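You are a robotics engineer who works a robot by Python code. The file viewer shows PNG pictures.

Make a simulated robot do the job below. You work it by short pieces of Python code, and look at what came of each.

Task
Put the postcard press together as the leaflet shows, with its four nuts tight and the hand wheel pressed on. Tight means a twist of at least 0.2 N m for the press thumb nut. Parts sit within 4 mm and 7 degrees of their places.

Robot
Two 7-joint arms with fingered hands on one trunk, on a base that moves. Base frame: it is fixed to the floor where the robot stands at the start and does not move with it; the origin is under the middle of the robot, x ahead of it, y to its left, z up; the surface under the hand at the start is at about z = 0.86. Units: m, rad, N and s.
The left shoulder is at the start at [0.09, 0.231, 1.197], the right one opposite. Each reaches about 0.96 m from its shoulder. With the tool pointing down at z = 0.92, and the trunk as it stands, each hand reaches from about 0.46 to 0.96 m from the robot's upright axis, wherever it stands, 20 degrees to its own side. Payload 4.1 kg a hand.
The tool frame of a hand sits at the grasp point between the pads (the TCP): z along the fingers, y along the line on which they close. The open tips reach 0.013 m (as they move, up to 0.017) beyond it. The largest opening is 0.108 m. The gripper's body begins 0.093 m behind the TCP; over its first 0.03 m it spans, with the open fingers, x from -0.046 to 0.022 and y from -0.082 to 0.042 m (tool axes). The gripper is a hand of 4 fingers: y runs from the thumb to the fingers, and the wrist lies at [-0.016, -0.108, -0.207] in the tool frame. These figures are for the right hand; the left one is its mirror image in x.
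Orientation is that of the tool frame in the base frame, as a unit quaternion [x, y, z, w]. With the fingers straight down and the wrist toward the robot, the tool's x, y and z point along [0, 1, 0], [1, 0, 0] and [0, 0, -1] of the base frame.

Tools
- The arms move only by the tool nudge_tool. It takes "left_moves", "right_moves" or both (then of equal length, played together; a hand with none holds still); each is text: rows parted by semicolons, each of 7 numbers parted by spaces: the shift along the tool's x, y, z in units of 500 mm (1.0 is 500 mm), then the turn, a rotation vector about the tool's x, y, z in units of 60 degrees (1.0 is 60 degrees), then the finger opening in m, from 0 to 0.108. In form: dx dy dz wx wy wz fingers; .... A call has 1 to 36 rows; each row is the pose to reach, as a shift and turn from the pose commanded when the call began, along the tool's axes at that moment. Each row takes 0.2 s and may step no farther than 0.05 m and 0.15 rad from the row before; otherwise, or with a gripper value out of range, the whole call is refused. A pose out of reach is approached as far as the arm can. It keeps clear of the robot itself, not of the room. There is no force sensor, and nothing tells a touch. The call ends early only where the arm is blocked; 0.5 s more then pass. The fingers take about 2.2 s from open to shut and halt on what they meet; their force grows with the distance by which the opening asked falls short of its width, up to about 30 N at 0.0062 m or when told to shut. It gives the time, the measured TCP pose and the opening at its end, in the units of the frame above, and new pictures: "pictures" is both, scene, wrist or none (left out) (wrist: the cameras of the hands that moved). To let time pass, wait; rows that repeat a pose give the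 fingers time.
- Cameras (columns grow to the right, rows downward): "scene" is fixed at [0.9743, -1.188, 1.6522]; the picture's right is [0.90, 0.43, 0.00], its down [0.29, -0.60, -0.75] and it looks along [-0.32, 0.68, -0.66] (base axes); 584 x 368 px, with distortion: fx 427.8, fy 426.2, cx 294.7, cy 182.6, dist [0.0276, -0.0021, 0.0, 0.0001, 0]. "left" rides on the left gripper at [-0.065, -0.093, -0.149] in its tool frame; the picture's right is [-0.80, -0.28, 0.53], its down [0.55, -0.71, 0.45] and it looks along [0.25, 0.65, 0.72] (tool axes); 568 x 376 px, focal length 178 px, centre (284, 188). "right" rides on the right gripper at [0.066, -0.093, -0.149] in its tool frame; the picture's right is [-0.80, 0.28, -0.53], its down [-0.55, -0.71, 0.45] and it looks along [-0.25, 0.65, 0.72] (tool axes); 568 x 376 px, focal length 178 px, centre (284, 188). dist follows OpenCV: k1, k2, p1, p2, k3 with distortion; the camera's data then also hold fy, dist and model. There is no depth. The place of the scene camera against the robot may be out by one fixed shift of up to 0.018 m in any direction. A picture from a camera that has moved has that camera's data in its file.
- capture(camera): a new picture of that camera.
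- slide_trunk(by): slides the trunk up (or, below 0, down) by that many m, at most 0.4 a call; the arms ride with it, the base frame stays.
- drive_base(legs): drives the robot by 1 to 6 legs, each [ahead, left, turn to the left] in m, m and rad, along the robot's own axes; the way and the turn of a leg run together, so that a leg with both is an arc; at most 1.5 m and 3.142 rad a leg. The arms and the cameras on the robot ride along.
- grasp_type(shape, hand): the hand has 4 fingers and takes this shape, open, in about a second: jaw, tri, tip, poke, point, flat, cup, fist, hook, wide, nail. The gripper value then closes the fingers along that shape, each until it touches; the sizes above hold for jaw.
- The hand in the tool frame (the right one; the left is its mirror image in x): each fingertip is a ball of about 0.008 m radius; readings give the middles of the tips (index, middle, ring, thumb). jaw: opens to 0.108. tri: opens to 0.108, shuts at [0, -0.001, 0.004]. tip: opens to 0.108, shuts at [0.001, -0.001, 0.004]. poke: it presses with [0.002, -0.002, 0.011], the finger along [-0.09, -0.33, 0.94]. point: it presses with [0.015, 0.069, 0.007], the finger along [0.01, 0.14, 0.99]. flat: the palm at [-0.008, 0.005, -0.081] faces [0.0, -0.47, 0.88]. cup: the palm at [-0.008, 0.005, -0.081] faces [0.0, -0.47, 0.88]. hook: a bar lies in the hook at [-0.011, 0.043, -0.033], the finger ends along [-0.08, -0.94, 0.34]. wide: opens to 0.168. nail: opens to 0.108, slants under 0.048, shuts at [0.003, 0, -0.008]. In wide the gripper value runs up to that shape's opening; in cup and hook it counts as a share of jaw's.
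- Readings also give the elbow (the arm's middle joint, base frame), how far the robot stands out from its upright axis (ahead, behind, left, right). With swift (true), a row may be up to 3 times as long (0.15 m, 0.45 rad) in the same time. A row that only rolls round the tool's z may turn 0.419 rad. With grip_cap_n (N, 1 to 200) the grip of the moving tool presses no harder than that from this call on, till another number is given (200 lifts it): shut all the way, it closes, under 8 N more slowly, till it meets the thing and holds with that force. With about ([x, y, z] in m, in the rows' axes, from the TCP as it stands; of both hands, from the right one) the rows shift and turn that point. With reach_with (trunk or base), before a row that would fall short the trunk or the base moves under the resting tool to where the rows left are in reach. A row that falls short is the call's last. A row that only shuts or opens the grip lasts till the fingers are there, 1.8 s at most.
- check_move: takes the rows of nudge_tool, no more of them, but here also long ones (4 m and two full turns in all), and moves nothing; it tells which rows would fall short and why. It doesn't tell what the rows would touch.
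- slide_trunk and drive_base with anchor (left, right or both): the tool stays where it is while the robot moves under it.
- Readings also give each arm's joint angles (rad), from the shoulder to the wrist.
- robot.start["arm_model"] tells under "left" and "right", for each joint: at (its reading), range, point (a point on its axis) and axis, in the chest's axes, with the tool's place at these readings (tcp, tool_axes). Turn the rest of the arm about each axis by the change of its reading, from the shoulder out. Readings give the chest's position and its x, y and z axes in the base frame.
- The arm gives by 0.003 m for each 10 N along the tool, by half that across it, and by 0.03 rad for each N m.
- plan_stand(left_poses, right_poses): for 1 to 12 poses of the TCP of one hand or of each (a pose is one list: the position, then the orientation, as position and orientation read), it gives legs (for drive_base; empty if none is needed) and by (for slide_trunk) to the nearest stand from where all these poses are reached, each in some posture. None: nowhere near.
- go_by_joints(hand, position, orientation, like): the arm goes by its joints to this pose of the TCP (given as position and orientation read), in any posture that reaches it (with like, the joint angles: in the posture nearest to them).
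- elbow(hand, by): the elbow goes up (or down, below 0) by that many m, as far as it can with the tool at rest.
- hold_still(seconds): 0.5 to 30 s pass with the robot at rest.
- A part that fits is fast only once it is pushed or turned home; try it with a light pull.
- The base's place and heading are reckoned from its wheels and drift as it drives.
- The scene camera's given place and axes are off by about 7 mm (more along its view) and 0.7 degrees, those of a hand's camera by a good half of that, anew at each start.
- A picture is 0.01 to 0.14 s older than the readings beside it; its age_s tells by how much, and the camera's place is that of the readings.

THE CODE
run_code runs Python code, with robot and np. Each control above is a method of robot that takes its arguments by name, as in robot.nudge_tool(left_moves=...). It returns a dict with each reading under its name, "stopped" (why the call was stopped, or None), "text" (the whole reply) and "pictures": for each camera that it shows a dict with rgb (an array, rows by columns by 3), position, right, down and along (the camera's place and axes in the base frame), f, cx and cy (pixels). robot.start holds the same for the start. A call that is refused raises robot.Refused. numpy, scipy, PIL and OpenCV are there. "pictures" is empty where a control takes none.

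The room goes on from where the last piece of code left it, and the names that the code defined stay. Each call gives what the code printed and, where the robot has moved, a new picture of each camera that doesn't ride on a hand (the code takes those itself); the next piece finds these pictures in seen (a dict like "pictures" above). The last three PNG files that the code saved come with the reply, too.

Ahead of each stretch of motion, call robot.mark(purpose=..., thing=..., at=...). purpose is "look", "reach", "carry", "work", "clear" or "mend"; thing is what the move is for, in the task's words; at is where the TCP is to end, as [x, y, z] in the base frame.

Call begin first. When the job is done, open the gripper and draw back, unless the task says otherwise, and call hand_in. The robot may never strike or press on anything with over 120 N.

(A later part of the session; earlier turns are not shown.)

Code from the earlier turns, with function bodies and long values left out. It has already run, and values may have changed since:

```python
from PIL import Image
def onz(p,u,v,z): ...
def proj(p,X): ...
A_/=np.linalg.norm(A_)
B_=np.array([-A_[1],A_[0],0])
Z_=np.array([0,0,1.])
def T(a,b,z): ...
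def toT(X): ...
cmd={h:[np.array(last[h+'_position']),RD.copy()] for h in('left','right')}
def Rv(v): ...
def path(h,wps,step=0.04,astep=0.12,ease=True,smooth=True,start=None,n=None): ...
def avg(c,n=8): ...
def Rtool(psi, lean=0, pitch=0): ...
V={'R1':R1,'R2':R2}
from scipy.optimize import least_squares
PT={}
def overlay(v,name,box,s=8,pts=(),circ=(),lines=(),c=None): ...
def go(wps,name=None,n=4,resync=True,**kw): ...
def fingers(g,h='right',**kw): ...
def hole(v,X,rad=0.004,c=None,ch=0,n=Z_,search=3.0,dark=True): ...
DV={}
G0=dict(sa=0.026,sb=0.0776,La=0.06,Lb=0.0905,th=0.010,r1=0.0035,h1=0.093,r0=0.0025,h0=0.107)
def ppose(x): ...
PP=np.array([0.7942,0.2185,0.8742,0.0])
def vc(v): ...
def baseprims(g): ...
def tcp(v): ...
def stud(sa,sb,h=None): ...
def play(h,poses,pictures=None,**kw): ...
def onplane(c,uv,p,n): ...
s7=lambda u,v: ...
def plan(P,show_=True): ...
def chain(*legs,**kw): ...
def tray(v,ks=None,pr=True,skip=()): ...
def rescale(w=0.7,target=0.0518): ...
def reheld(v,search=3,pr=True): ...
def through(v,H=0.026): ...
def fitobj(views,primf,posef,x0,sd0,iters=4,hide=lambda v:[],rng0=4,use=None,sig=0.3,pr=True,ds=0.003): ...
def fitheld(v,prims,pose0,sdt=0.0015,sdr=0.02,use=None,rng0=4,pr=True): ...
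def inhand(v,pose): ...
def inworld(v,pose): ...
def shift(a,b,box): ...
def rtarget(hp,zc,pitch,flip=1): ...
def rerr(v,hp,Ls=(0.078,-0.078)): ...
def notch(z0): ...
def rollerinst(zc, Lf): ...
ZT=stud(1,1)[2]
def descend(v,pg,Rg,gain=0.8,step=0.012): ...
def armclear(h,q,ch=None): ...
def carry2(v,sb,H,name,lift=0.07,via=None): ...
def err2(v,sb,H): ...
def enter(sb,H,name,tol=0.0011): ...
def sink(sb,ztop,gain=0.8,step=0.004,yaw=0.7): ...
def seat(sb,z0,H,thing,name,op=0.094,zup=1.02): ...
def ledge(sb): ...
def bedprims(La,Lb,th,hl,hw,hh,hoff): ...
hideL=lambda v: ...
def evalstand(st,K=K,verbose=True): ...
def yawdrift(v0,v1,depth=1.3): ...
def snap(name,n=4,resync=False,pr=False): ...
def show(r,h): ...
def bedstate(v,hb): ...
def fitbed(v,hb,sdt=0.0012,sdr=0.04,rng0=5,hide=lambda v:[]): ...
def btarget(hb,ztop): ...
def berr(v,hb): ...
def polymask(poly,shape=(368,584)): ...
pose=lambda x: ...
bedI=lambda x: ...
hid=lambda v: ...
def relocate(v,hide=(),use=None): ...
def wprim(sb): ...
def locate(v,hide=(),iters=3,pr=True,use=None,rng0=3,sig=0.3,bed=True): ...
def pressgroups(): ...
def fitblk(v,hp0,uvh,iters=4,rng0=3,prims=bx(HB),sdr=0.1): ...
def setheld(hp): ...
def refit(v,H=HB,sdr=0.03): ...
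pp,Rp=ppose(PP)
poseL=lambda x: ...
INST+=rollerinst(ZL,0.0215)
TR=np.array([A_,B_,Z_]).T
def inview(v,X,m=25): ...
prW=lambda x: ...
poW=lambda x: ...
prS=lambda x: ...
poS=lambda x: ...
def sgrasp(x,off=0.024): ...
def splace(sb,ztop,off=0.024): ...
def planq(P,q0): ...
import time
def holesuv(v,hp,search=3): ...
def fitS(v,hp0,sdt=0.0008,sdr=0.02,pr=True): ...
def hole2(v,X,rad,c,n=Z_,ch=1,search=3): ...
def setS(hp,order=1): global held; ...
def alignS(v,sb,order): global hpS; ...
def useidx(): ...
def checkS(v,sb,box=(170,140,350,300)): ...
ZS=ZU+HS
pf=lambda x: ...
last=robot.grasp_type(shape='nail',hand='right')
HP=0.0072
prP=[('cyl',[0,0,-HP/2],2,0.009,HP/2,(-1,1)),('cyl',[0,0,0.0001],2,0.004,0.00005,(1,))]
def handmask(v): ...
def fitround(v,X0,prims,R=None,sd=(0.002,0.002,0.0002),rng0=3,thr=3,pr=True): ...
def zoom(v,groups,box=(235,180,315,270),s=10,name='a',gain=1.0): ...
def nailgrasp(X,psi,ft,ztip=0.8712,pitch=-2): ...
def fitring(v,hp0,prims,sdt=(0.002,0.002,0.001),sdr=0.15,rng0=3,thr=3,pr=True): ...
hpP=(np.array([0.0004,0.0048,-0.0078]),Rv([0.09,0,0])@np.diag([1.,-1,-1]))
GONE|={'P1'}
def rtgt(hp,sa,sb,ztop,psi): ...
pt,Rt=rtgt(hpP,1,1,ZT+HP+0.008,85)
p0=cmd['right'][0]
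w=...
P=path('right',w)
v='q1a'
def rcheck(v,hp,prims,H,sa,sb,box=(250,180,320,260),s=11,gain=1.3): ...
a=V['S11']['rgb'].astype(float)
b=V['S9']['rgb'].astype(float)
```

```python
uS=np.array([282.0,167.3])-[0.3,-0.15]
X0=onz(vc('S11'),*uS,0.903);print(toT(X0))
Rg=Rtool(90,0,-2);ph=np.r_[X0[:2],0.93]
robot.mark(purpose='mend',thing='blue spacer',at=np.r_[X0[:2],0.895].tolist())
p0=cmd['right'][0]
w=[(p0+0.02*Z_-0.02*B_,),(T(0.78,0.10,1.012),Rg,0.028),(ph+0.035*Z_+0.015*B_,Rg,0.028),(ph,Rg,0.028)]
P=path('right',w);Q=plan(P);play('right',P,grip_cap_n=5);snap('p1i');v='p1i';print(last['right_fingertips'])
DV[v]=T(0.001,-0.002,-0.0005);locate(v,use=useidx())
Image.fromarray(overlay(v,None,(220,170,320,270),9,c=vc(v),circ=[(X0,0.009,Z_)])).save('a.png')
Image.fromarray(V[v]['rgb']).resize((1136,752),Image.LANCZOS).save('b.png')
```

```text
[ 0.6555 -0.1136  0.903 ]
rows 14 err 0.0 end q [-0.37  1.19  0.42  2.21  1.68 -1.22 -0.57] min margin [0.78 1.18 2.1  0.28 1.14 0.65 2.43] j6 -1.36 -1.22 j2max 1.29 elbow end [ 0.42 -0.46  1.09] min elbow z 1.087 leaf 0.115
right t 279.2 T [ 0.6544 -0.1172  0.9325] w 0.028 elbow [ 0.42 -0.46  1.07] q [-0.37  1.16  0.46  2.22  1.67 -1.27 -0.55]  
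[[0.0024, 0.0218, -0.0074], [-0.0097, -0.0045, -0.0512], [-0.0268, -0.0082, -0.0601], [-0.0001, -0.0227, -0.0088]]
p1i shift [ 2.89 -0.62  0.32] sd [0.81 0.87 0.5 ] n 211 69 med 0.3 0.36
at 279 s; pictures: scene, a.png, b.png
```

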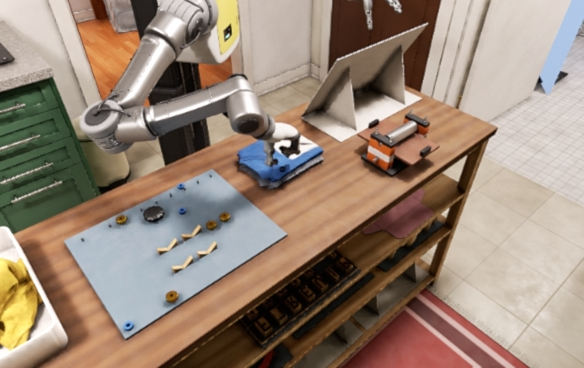

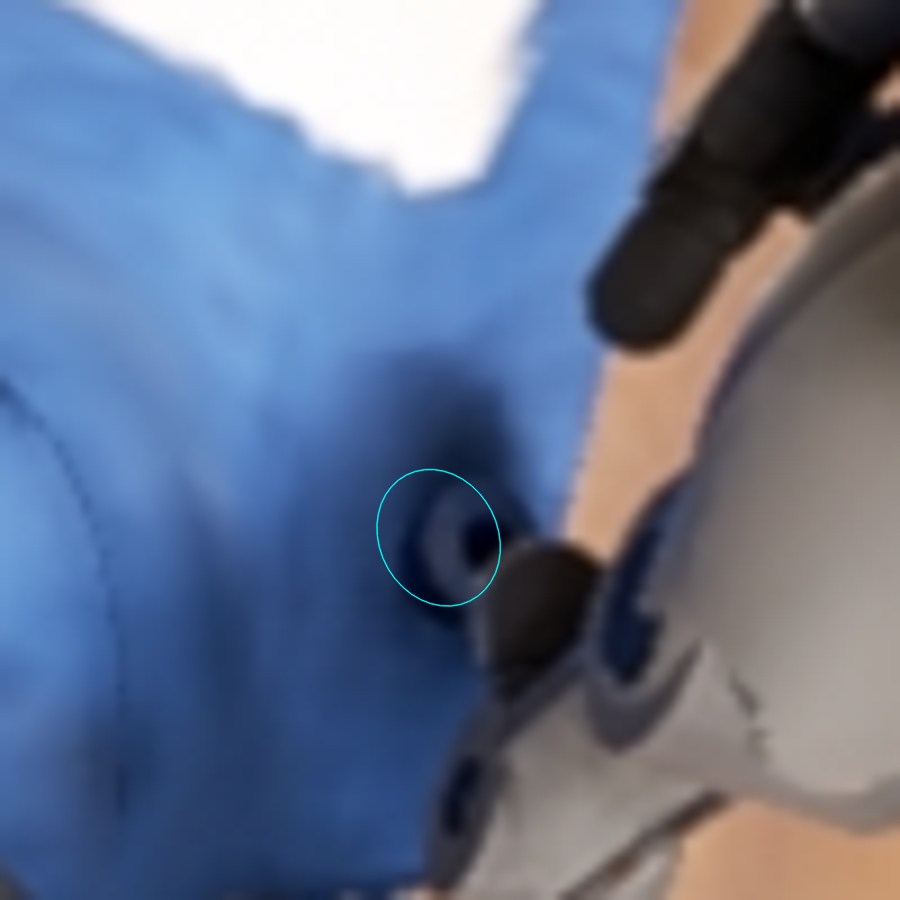

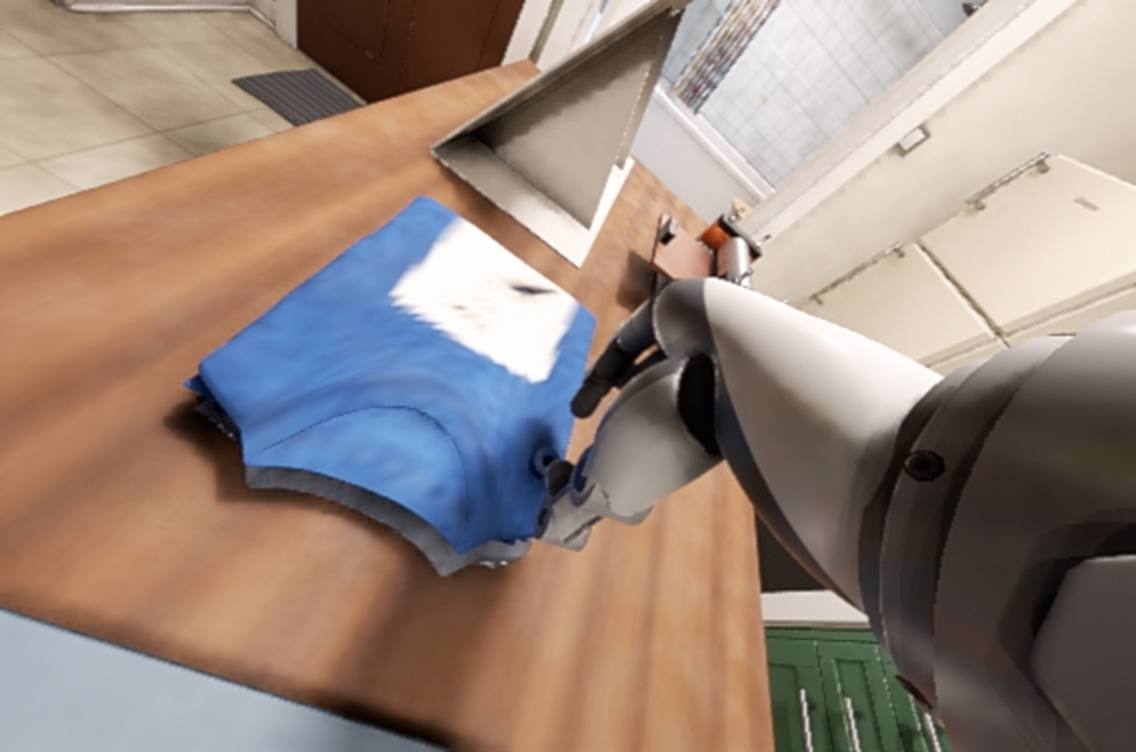

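```python
cS=vc('S11');cW=vc('p1i')
s=least_squares(lambda X:np.r_[proj(cS,X)-uS,proj(cW,X)-[273.4,229.6]],X0);print(toT(s.x),s.fun.round(2));X1=s.x
hp=fitring('p1i',inhand('p1i',(X1,TR)),prP,sdt=(0.001,0.001,0.0005),sdr=0.15,rng0=2,thr=2);w_=inworld('p1i',hp);print(toT(w_[0]),toT(w_[1][:,2]))
Image.fromarray(np.hstack([zoom('p1i',[(prP,w_,(0,255,255))],gain=1.6,name=None,s=16,box=(252,208,296,252)),zoom('p1i',[],gain=1.6,name=None,s=16,box=(252,208,296,252))])).save('a.png')
p,R=tcp('p1i');print(toT(p))
```

```text
[ 0.6595 -0.1142  0.9082] [ 0.69 -0.67 -0.24  0.3 ]
 in hand mm [-2.87 -1.48 23.46] up [-0.014  0.046 -0.999] sd [ 0.3  0.3  0.5 55.7 68.2] 78 0.12
[ 0.6603 -0.1143  0.9082] [0.0149 0.0062 0.9999]
[ 0.6575 -0.1138  0.9317]
at 279 s; pictures: a.png
```

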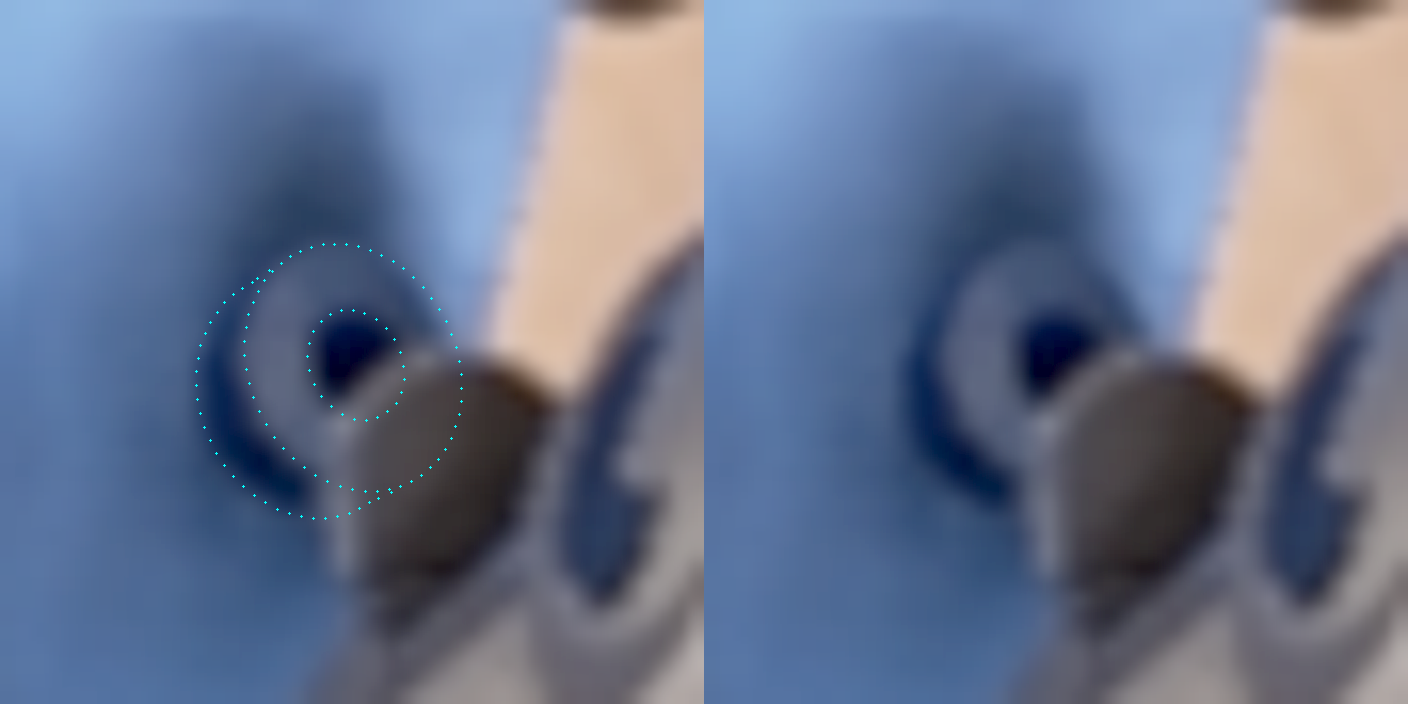

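```python
X1=w_[0].copy();ft=np.array(last['right_fingertips']);FT0=np.array([[0.0015,0.0223,-0.0072],[0,0,0],[0,0,0],[0.0,-0.023,-0.0087]])
pg,Rg=nailgrasp(X1,90,FT0,ztip=X1[2]-HP+0.0062,pitch=0)
descend('p1i',pg,Rg,gain=0.9,step=0.012);snap('p1j');v='p1j';DV[v]=DV['p1i'].copy();locate(v,use=useidx())
p,R=tcp(v);ft=np.array(last['right_fingertips']);print(ft,'tips z',(p+ft@R.T)[:,2].round(4),toT(p),toT(pg))
X=fitround(v,X1,prP,rng0=3,thr=2);print('in tool',R.T@(X-p)*1000)
def z2(v,groups,box=(262,190,312,245),s=13,gain=1.7):
    Image.fromarray(np.hstack([zoom(v,groups,gain=gain,name=None,s=s,box=box),zoom(v,[],gain=gain,name=None,s=s,box=box)])).save('a.png')
z2(v,[(prP,(X,TR),(0,255,255))])
```

```text
right t 280.4 T [ 0.6587 -0.1168  0.9021] w 0.0284 elbow [ 0.42 -0.46  1.07] q [-0.35  1.14  0.37  2.2   1.6  -1.24 -0.57]  
p1j shift [ 2.53 -0.73 -1.33] sd [0.77 0.79 0.43] n 314 62 med 0.35 0.24
[[ 0.0021  0.0216 -0.0074]
 [-0.0097 -0.0045 -0.0512]
 [-0.0268 -0.0082 -0.0601]
 [-0.0001 -0.0227 -0.0088]] tips z [0.9074 0.9509 0.9597 0.9084] [ 0.6612 -0.1141  0.8998] [ 0.661  -0.114   0.8993]
 moved mm [ 0.5  -2.05 -0.01] 85 0.14
in tool [ 0.4922 -2.1982 -8.4014]
at 280 s; pictures: scene, a.png
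```

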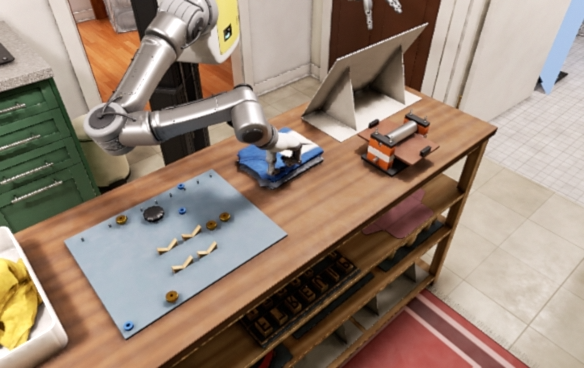

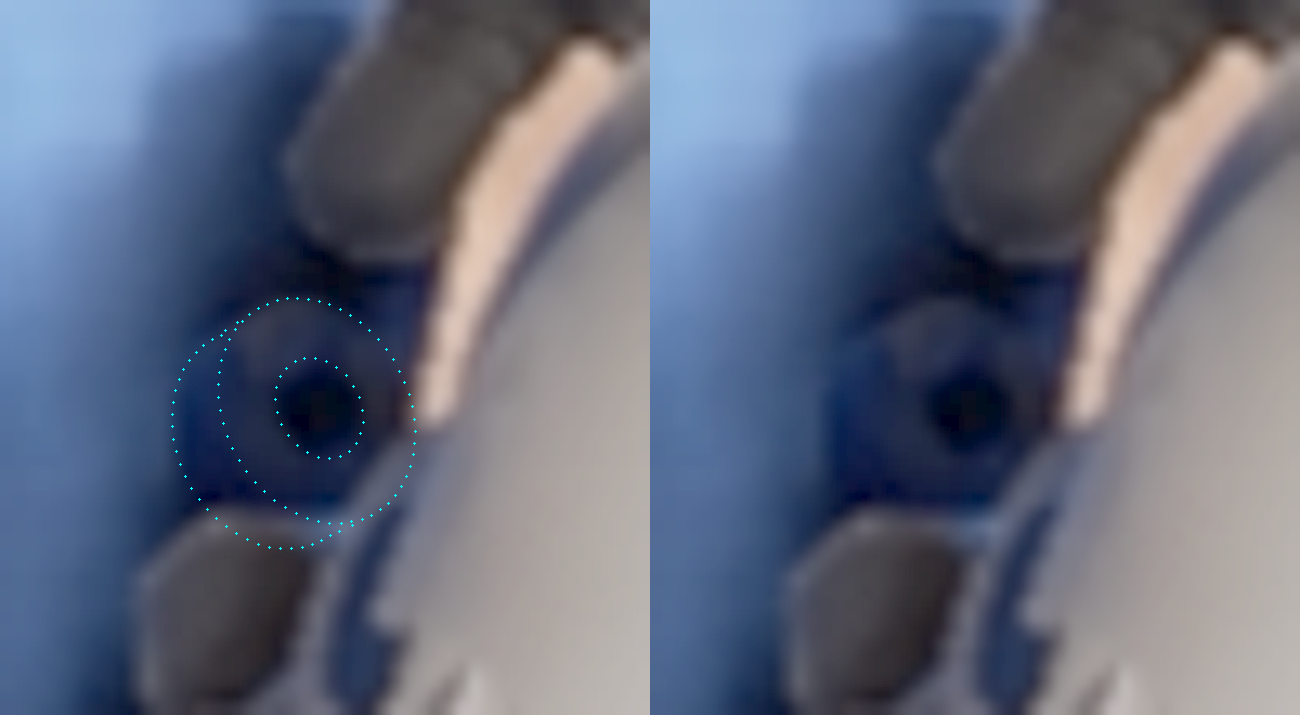

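```python
z0=last['right_position'][2];p0,R0_=cmd['right']
play('right',[(p0-z*Z_,R0_,0.028) for z in (0.002,0.0035)]);snap('p1k');v='p1k';DV[v]=DV['p1j'].copy();locate(v,use=useidx())
p,R=tcp(v);ft=np.array(last['right_fingertips']);print(ft,'tips z',(p+ft@R.T)[:,2].round(4),toT(p),'dz',last['right_position'][2]-z0)
X=fitround(v,X,prP,rng0=3,thr=2);print('in tool',R.T@(X-p)*1000);z2(v,[(prP,(X,TR),(0,255,255))])
```

```text
right t 281.4 T [ 0.6585 -0.1174  0.8985] w 0.0282 elbow [ 0.42 -0.46  1.07] q [-0.35  1.14  0.36  2.2   1.59 -1.24 -0.57]  
p1k shift [ 1.99 -0.39 -0.18] sd [0.79 0.77 0.42] n 322 65 med 0.32 0.37
[[ 0.0011  0.0213 -0.008 ]
 [-0.0097 -0.0045 -0.0512]
 [-0.0268 -0.0082 -0.0601]
 [-0.0001 -0.0227 -0.0088]] tips z [0.9051 0.9482 0.9571 0.9057] [ 0.6608 -0.1143  0.897 ] dz -0.0036000000000000476
 moved mm [-0.95 -1.96 -0.02] 72 0.16
in tool [  0.962   -4.0174 -11.1629]
at 281 s; pictures: scene, a.png
```

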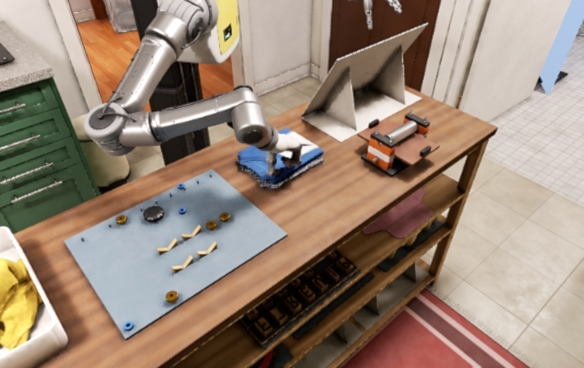

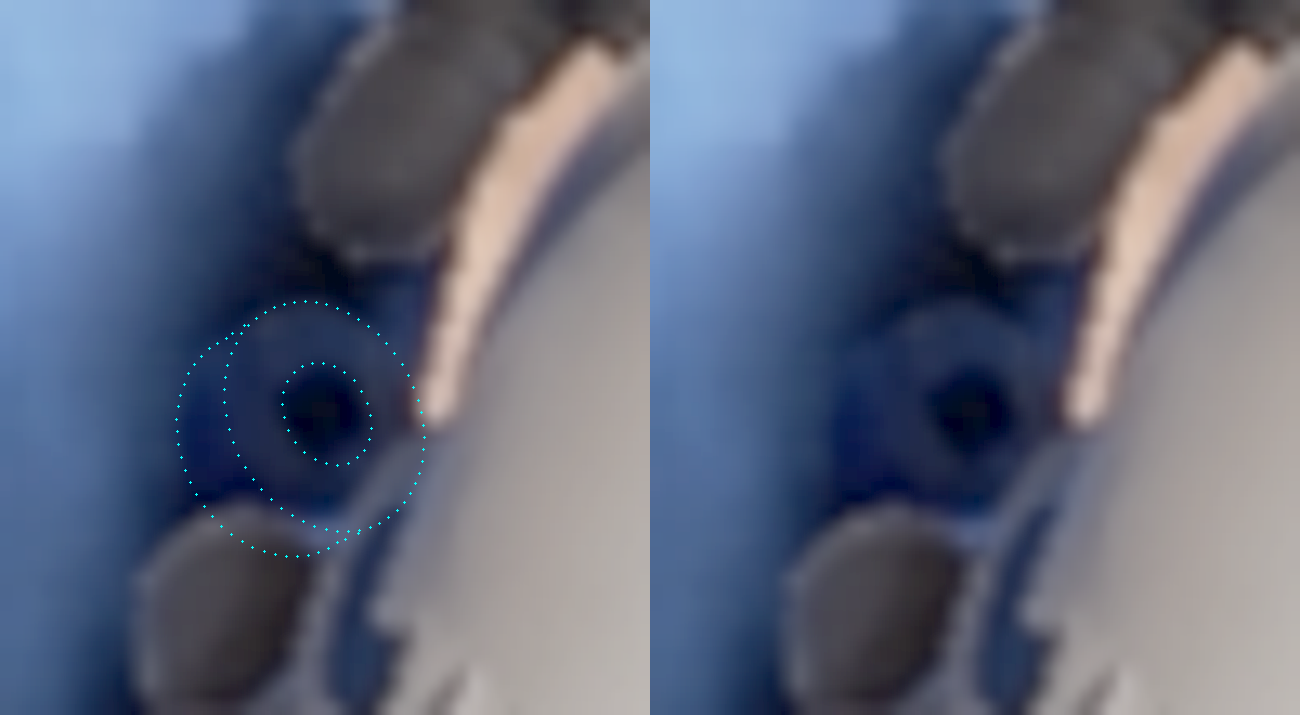

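```python
fingers(0.0,grip_cap_n=5);snap('p1l');v='p1l';DV[v]=DV['p1k'].copy()
ft=np.array(last['right_fingertips']);mid=(ft[0]+ft[3])/2
hpP=fitring(v,(np.array([-0.001,mid[1],-0.007]),np.diag([1.,-1,-1])),prP,thr=2);z2(v,[(prP,inworld(v,hpP),(0,255,255))])
V['S12']=avg('scene',6)
Image.fromarray(np.hstack([overlay(s_,None,(230,120,330,195),7,c=vc(s_)) for s_ in ('S11','S12')])).save('b.png')
```

```text
right t 282.9 T [ 0.6586 -0.1173  0.8981] w 0.0142 elbow [ 0.42 -0.46  1.07] q [-0.35  1.14  0.36  2.2   1.59 -1.24 -0.57]  
[[0.0031, 0.015, -0.0081], [-0.0088, -0.0039, -0.0557], [-0.0275, -0.0073, -0.0648], [0.0012, -0.0132, -0.0089]]
 in hand mm [-0.2   2.27 -7.22] up [-0.087 -0.001 -0.996] sd [ 0.5  0.7  0.9 85.3 68.9] 48 0.1
at 283 s; pictures: scene, a.png, b.png
```

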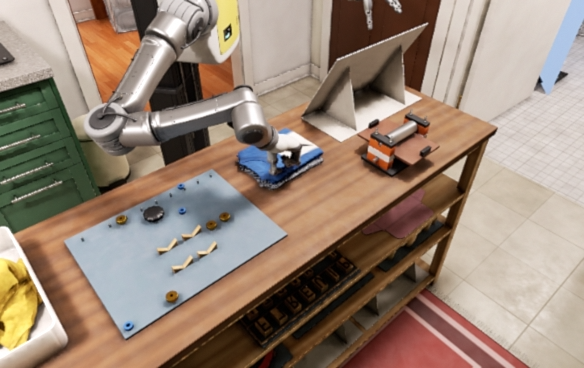

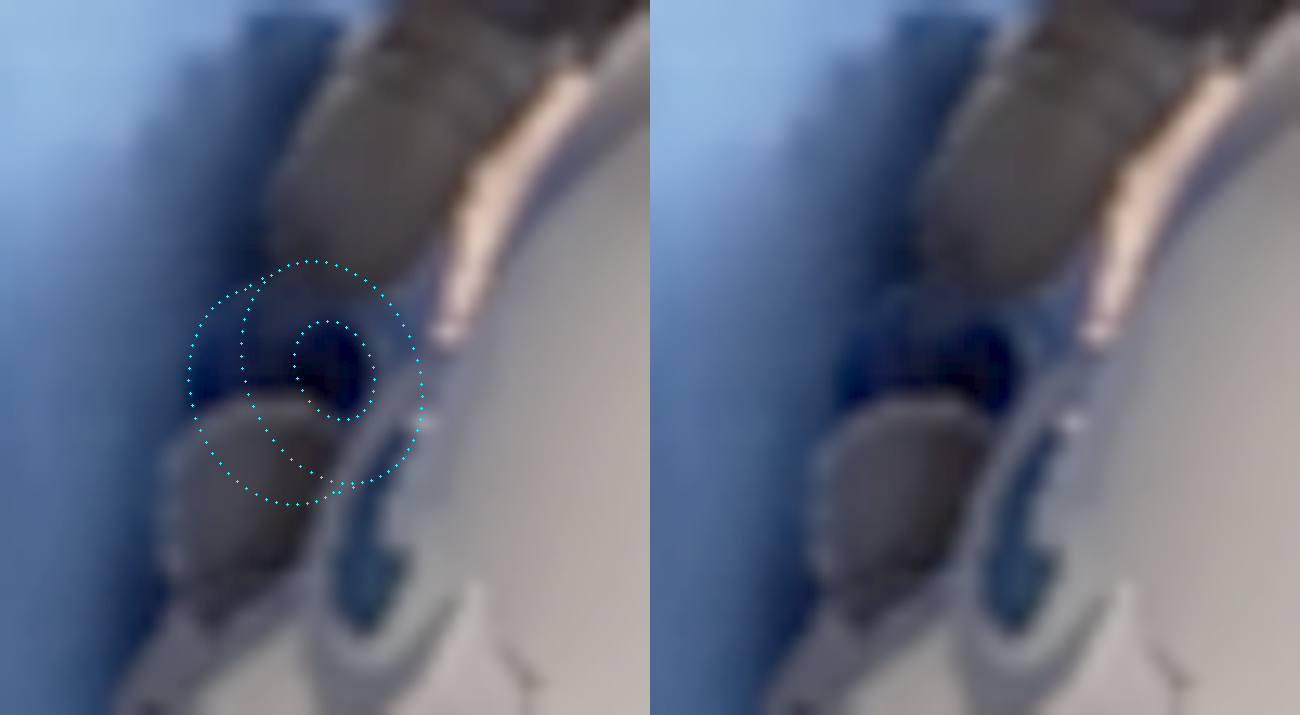

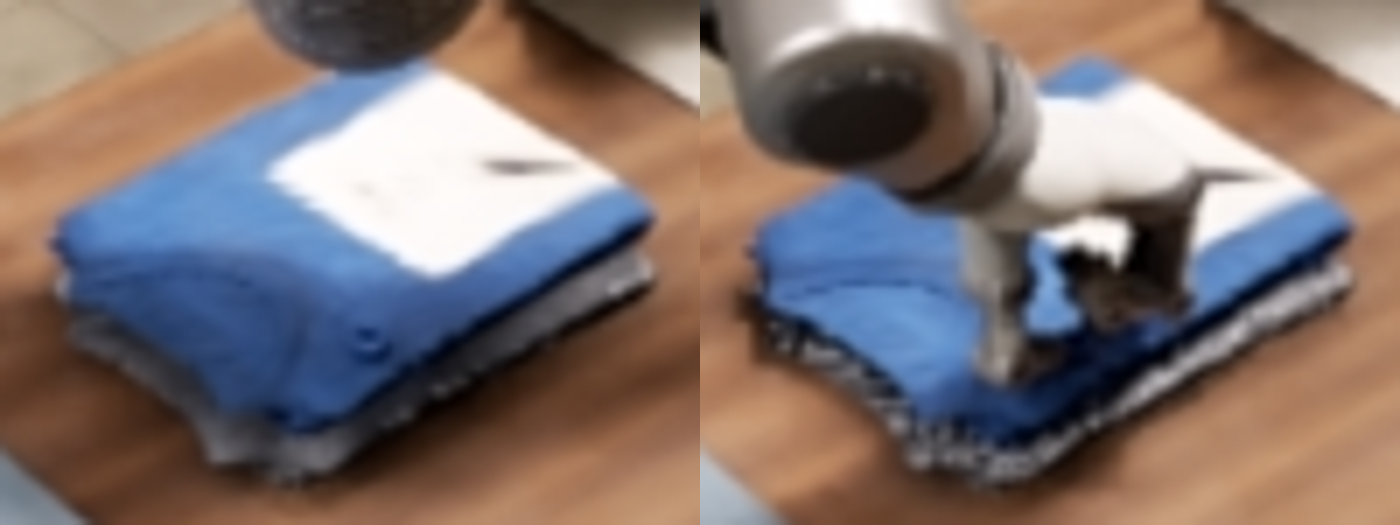

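```python
p0,R0_=cmd['right']
play('right',[(p0+z*Z_,R0_,0.0) for z in (0.006,0.013,0.02)]);print(last['right_fingertips'])
ims=[]
for i in range(3):
    snap('p1m%d'%i,n=2);ims.append(zoom('p1m%d'%i,[],gain=1.7,name=None,s=10,box=(262,190,312,245)))
    r=robot.capture(camera='right');print(r.get('clock'),r.get('right_fingertips'))
    time.sleep(0.6)
Image.fromarray(np.hstack(ims)).save('a.png')
```

```text
right t 283.9 T [ 0.6568 -0.1171  0.9174] w 0.0119 elbow [ 0.43 -0.46  1.07] q [-0.35  1.16  0.4   2.22  1.62 -1.26 -0.55]  
[[0.002, 0.0157, -0.0075], [-0.0093, -0.0027, -0.0608], [-0.0274, -0.0059, -0.0692], [0.0012, -0.0132, -0.0089]]
None None
None None
None None
at 284 s; pictures: scene, a.png
```

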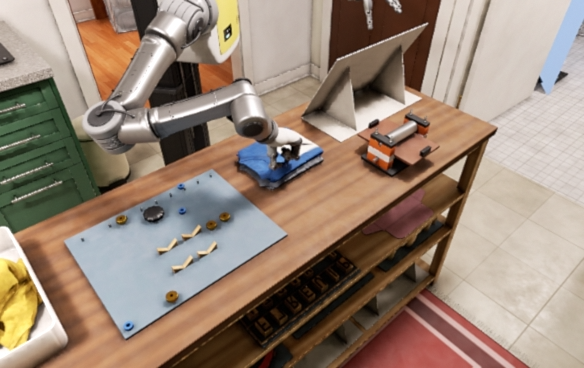

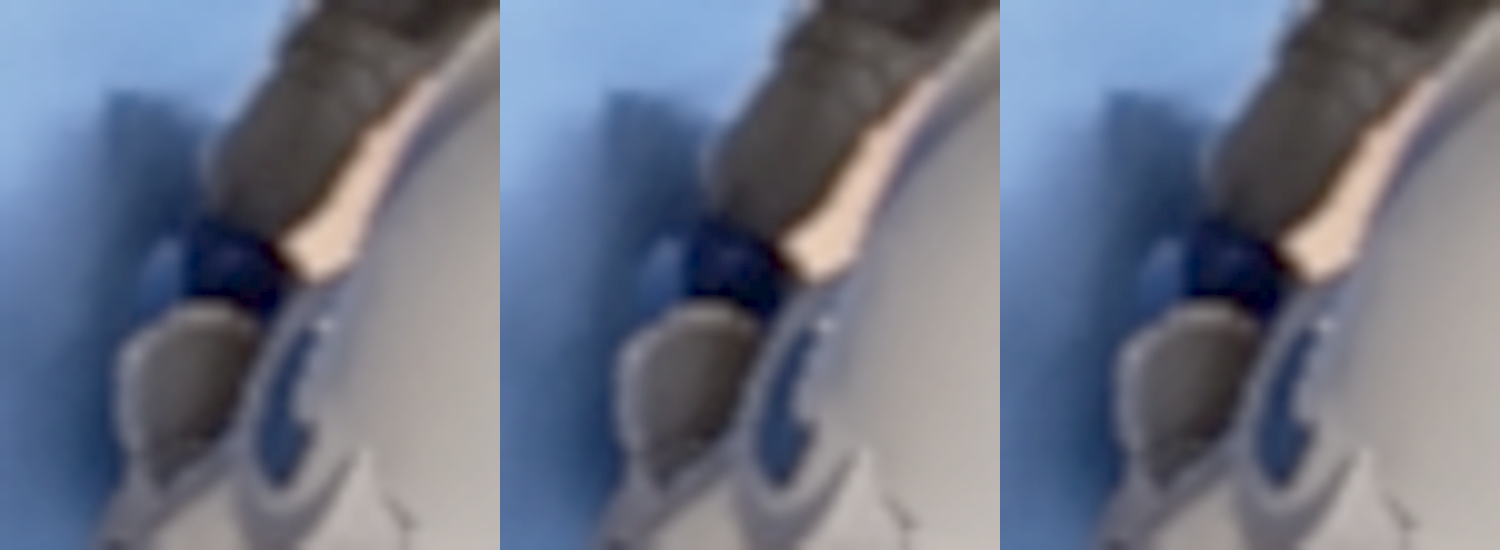

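```python
snap('p1m',n=6)
last=robot.hold_still(seconds=2.5);print(last['right_fingertips'],last['right_width'])
snap('p1n',n=6)
Image.fromarray(np.hstack([zoom(v,[],gain=2.2,name=None,s=16,box=(266,198,304,240)) for v in ('p1m','p1n')])).save('a.png')
V['S13']=avg('scene',6);Image.fromarray(overlay('S13',None,(262,135,308,180),16,c=vc('S13'))).save('b.png')
```

```text
[[0.002, 0.0136, -0.0076], [-0.0093, -0.0027, -0.0608], [-0.0274, -0.0059, -0.0692], [0.0011, -0.0138, -0.0082]] 0.0125
at 286 s; pictures: scene, a.png, b.png
```

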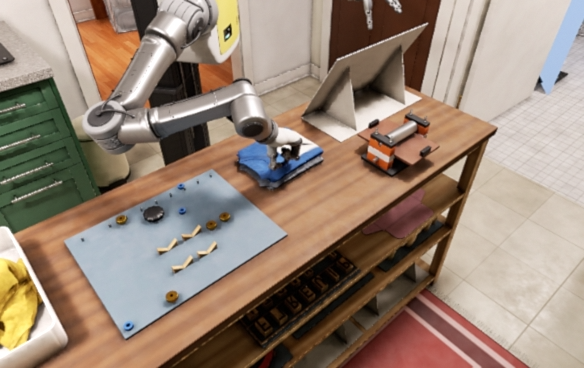

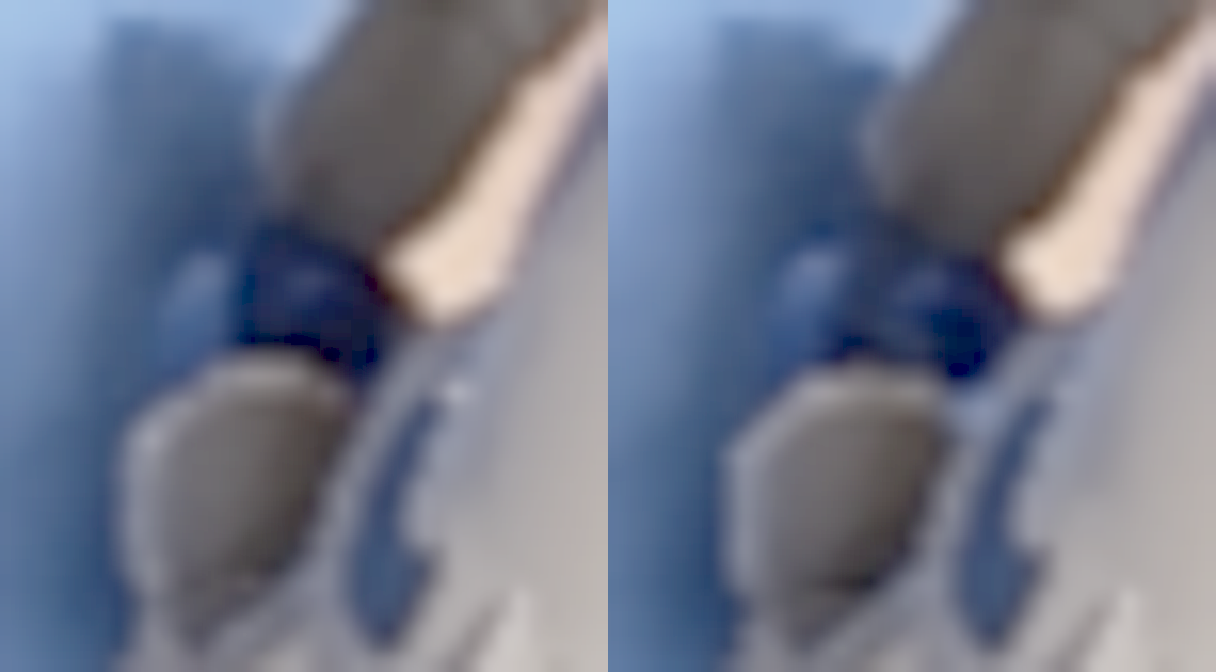

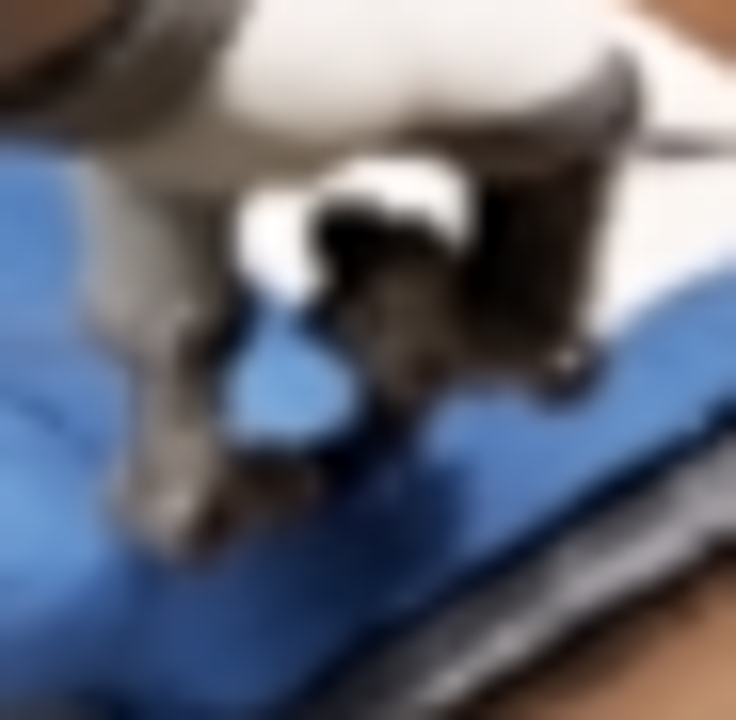

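```python
robot.mark(purpose='carry',thing='blue spacer',at=np.r_[stud(-1,-1)[:2],PP[2]+ZS].tolist())
p0,R0_=cmd['right']
go([(T(0.662,0.005,p0[2]),)],step=0.025);print(last['right_fingertips'])
snap('p1o',n=6);v='p1o'
ft=np.array(last['right_fingertips']);mid=(ft[0]+ft[3])/2
ims=[zoom(v,[],gain=2.0,name=None,s=14,box=(266,198,304,240))]
for t in (0.15,0.4):
    hp=fitring(v,(np.array([0,mid[1]+0.001,-0.008]),Rv([0,t,0])@np.diag([1.,-1,-1])),prP,thr=2,rng0=2,sdr=0.2)
    ims.append(zoom(v,[(prP,inworld(v,hp),(0,255,255))],gain=2.0,name=None,s=14,box=(266,198,304,240)))
Image.fromarray(np.hstack(ims)).save('a.png')
```

```text
right t 288.3 T [0.6595 0.0021 0.9166] w 0.0 elbow [ 0.5  -0.39  1.05] q [ 0.02  1.14  0.01  2.25  1.4  -1.24 -0.26]  
[[0.0033, 0.0075, -0.0071], [-0.0091, -0.004, -0.0588], [-0.0274, -0.0075, -0.0675], [0.0035, -0.0042, -0.0082]]
 in hand mm [ 0.2   4.25 -8.28] up [-0.17  -0.105 -0.98 ] sd [  0.8   1.5   0.9 173.  158. ] 11 0.24
 in hand mm [ 0.22  3.89 -8.18] up [-0.514 -0.016 -0.857] sd [  0.5   1.4   1.  175.9 109. ] 11 0.2
at 288 s; pictures: scene, a.png
```

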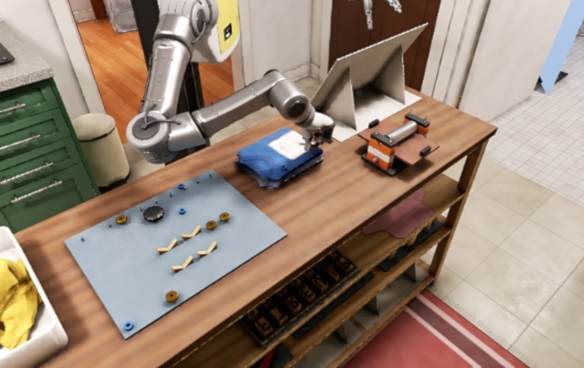

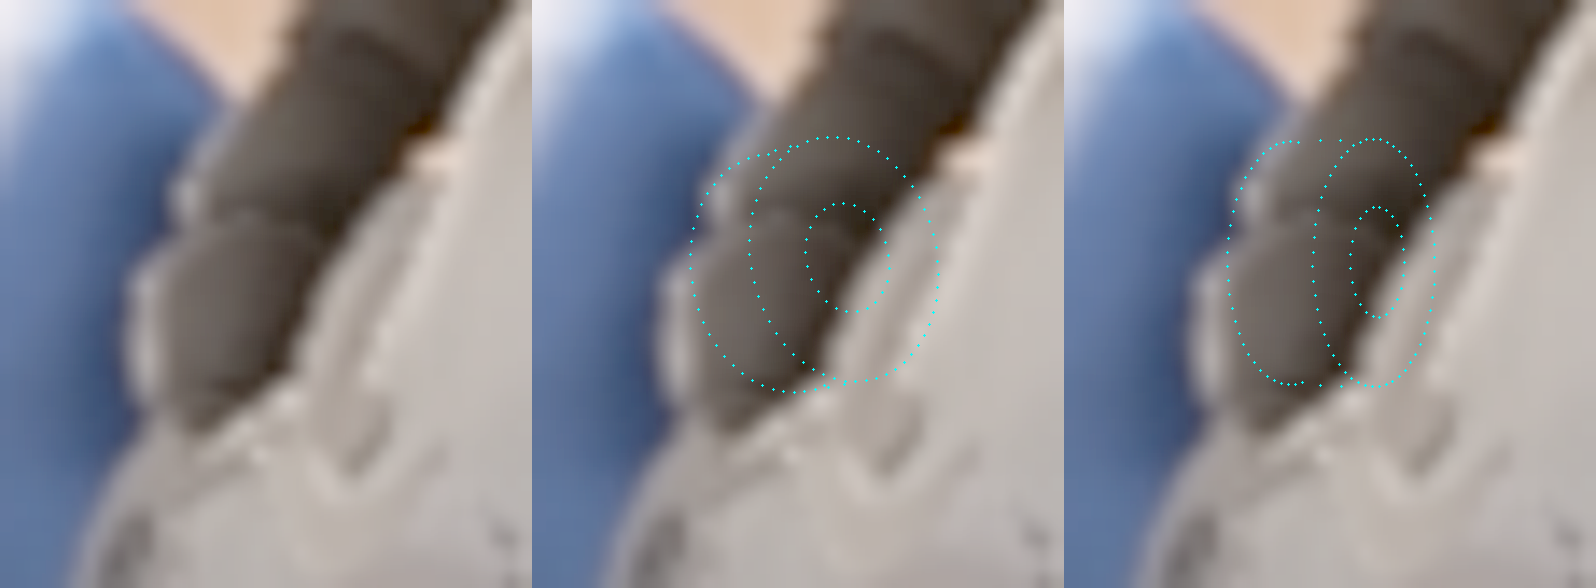

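```python
V['S14']=avg('scene',10)
Image.fromarray(V['S14']['rgb']).crop((140,90,460,260)).resize((1600,850),Image.BICUBIC).save('a.png')
Image.fromarray(V['p1o']['rgb']).resize((1420,940),Image.LANCZOS).save('b.png')
```

```text
at 288 s; pictures: a.png, b.png
```

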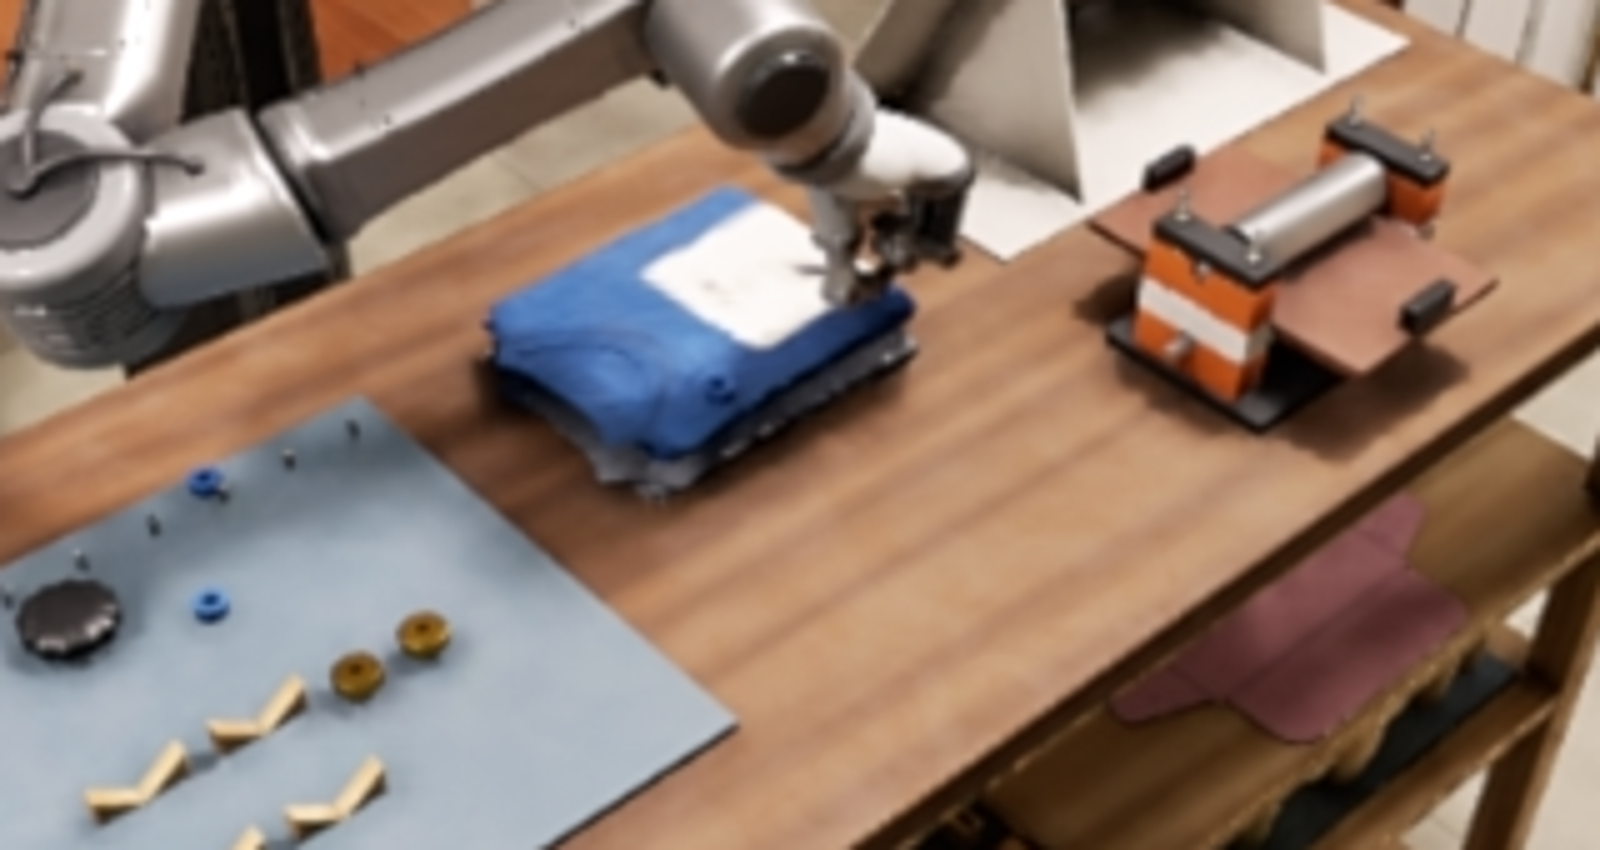

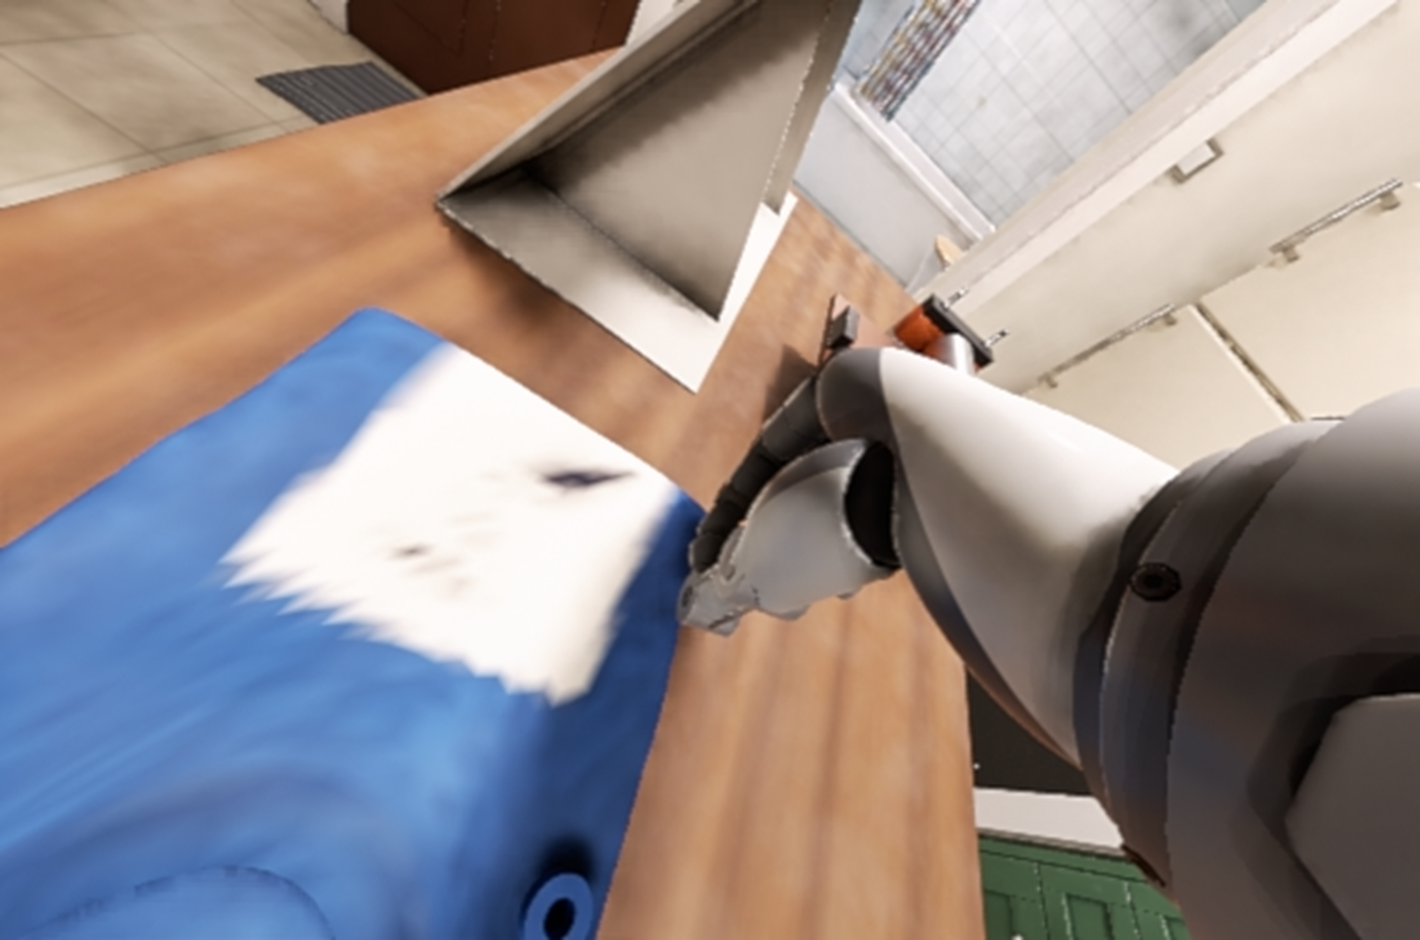

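```python
v='p1o';DV[v]=T(0.002,-0.001,-0.0005);locate(v,use=useidx())
Xg=onz(vc(v),223.5,365,0.905);print(toT(Xg))
uW=hole2(v,Xg,0.004,vc(v),ch=2);print(uW)
for z in (0.902,0.905,0.908): X=onz(vc(v),*uW,z);print(toT(X),proj(vc('S14'),X))
Image.fromarray(overlay('S14',None,(265,152,301,186),26,c=vc('S14'))).save('b.png')
X=onz(vc(v),*uW,0.906)
z2(v,[(prP,(X,TR),(0,255,255))],box=(198,330,250,376),s=12)
```

```text
p1o shift [ 1.76 -1.16 -0.95] sd [0.88 0.82 0.47] n 133 52 med 0.29 0.51
[ 0.6587 -0.1078  0.905 ]
Traceback (most recent call last):
  File "code167", line 3, in <module>
    uW=hole2(v,Xg,0.004,vc(v),ch=2);print(uW)
  File "code135", line 17, in hole2
    xs,ys=[g.ravel() for g in np.meshgrid(np.arange(int(u[0])-R_,int(u[0])+R_+1),np.arange(int(u[1])-R_,int(u[1])+R_+1))];I=img[ys,xs]
                                                                                                                            ~~~^^^^^^^
IndexError: index 376 is out of bounds for axis 0 with size 376
at 288 s; pictures: none, as the robot has not moved
```

```python
X=fitround(v,Xg,prP,rng0=3,thr=2);uW=proj(vc(v),X)
for z in (0.902,0.905,0.908): Xz=onz(vc(v),*uW,z);print(toT(Xz),proj(vc('S14'),Xz)+[0.3,-0.15])
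Image.fromarray(overlay('S14',None,(265,152,301,186),26,c=vc('S14'))).save('b.png')
z2(v,[(prP,(X,TR),(0,255,255))],box=(198,330,250,376),s=12)
```

```text
moved mm [ 0.34 -0.76  0.01] 62 0.12
[ 0.6603 -0.1089  0.902 ] [284.3767 167.7146]
[ 0.6591 -0.1085  0.905 ] [284.2038 166.6215]
[ 0.6579 -0.1081  0.908 ] [284.0306 165.5263]
at 288 s; pictures: b.png, a.png
```

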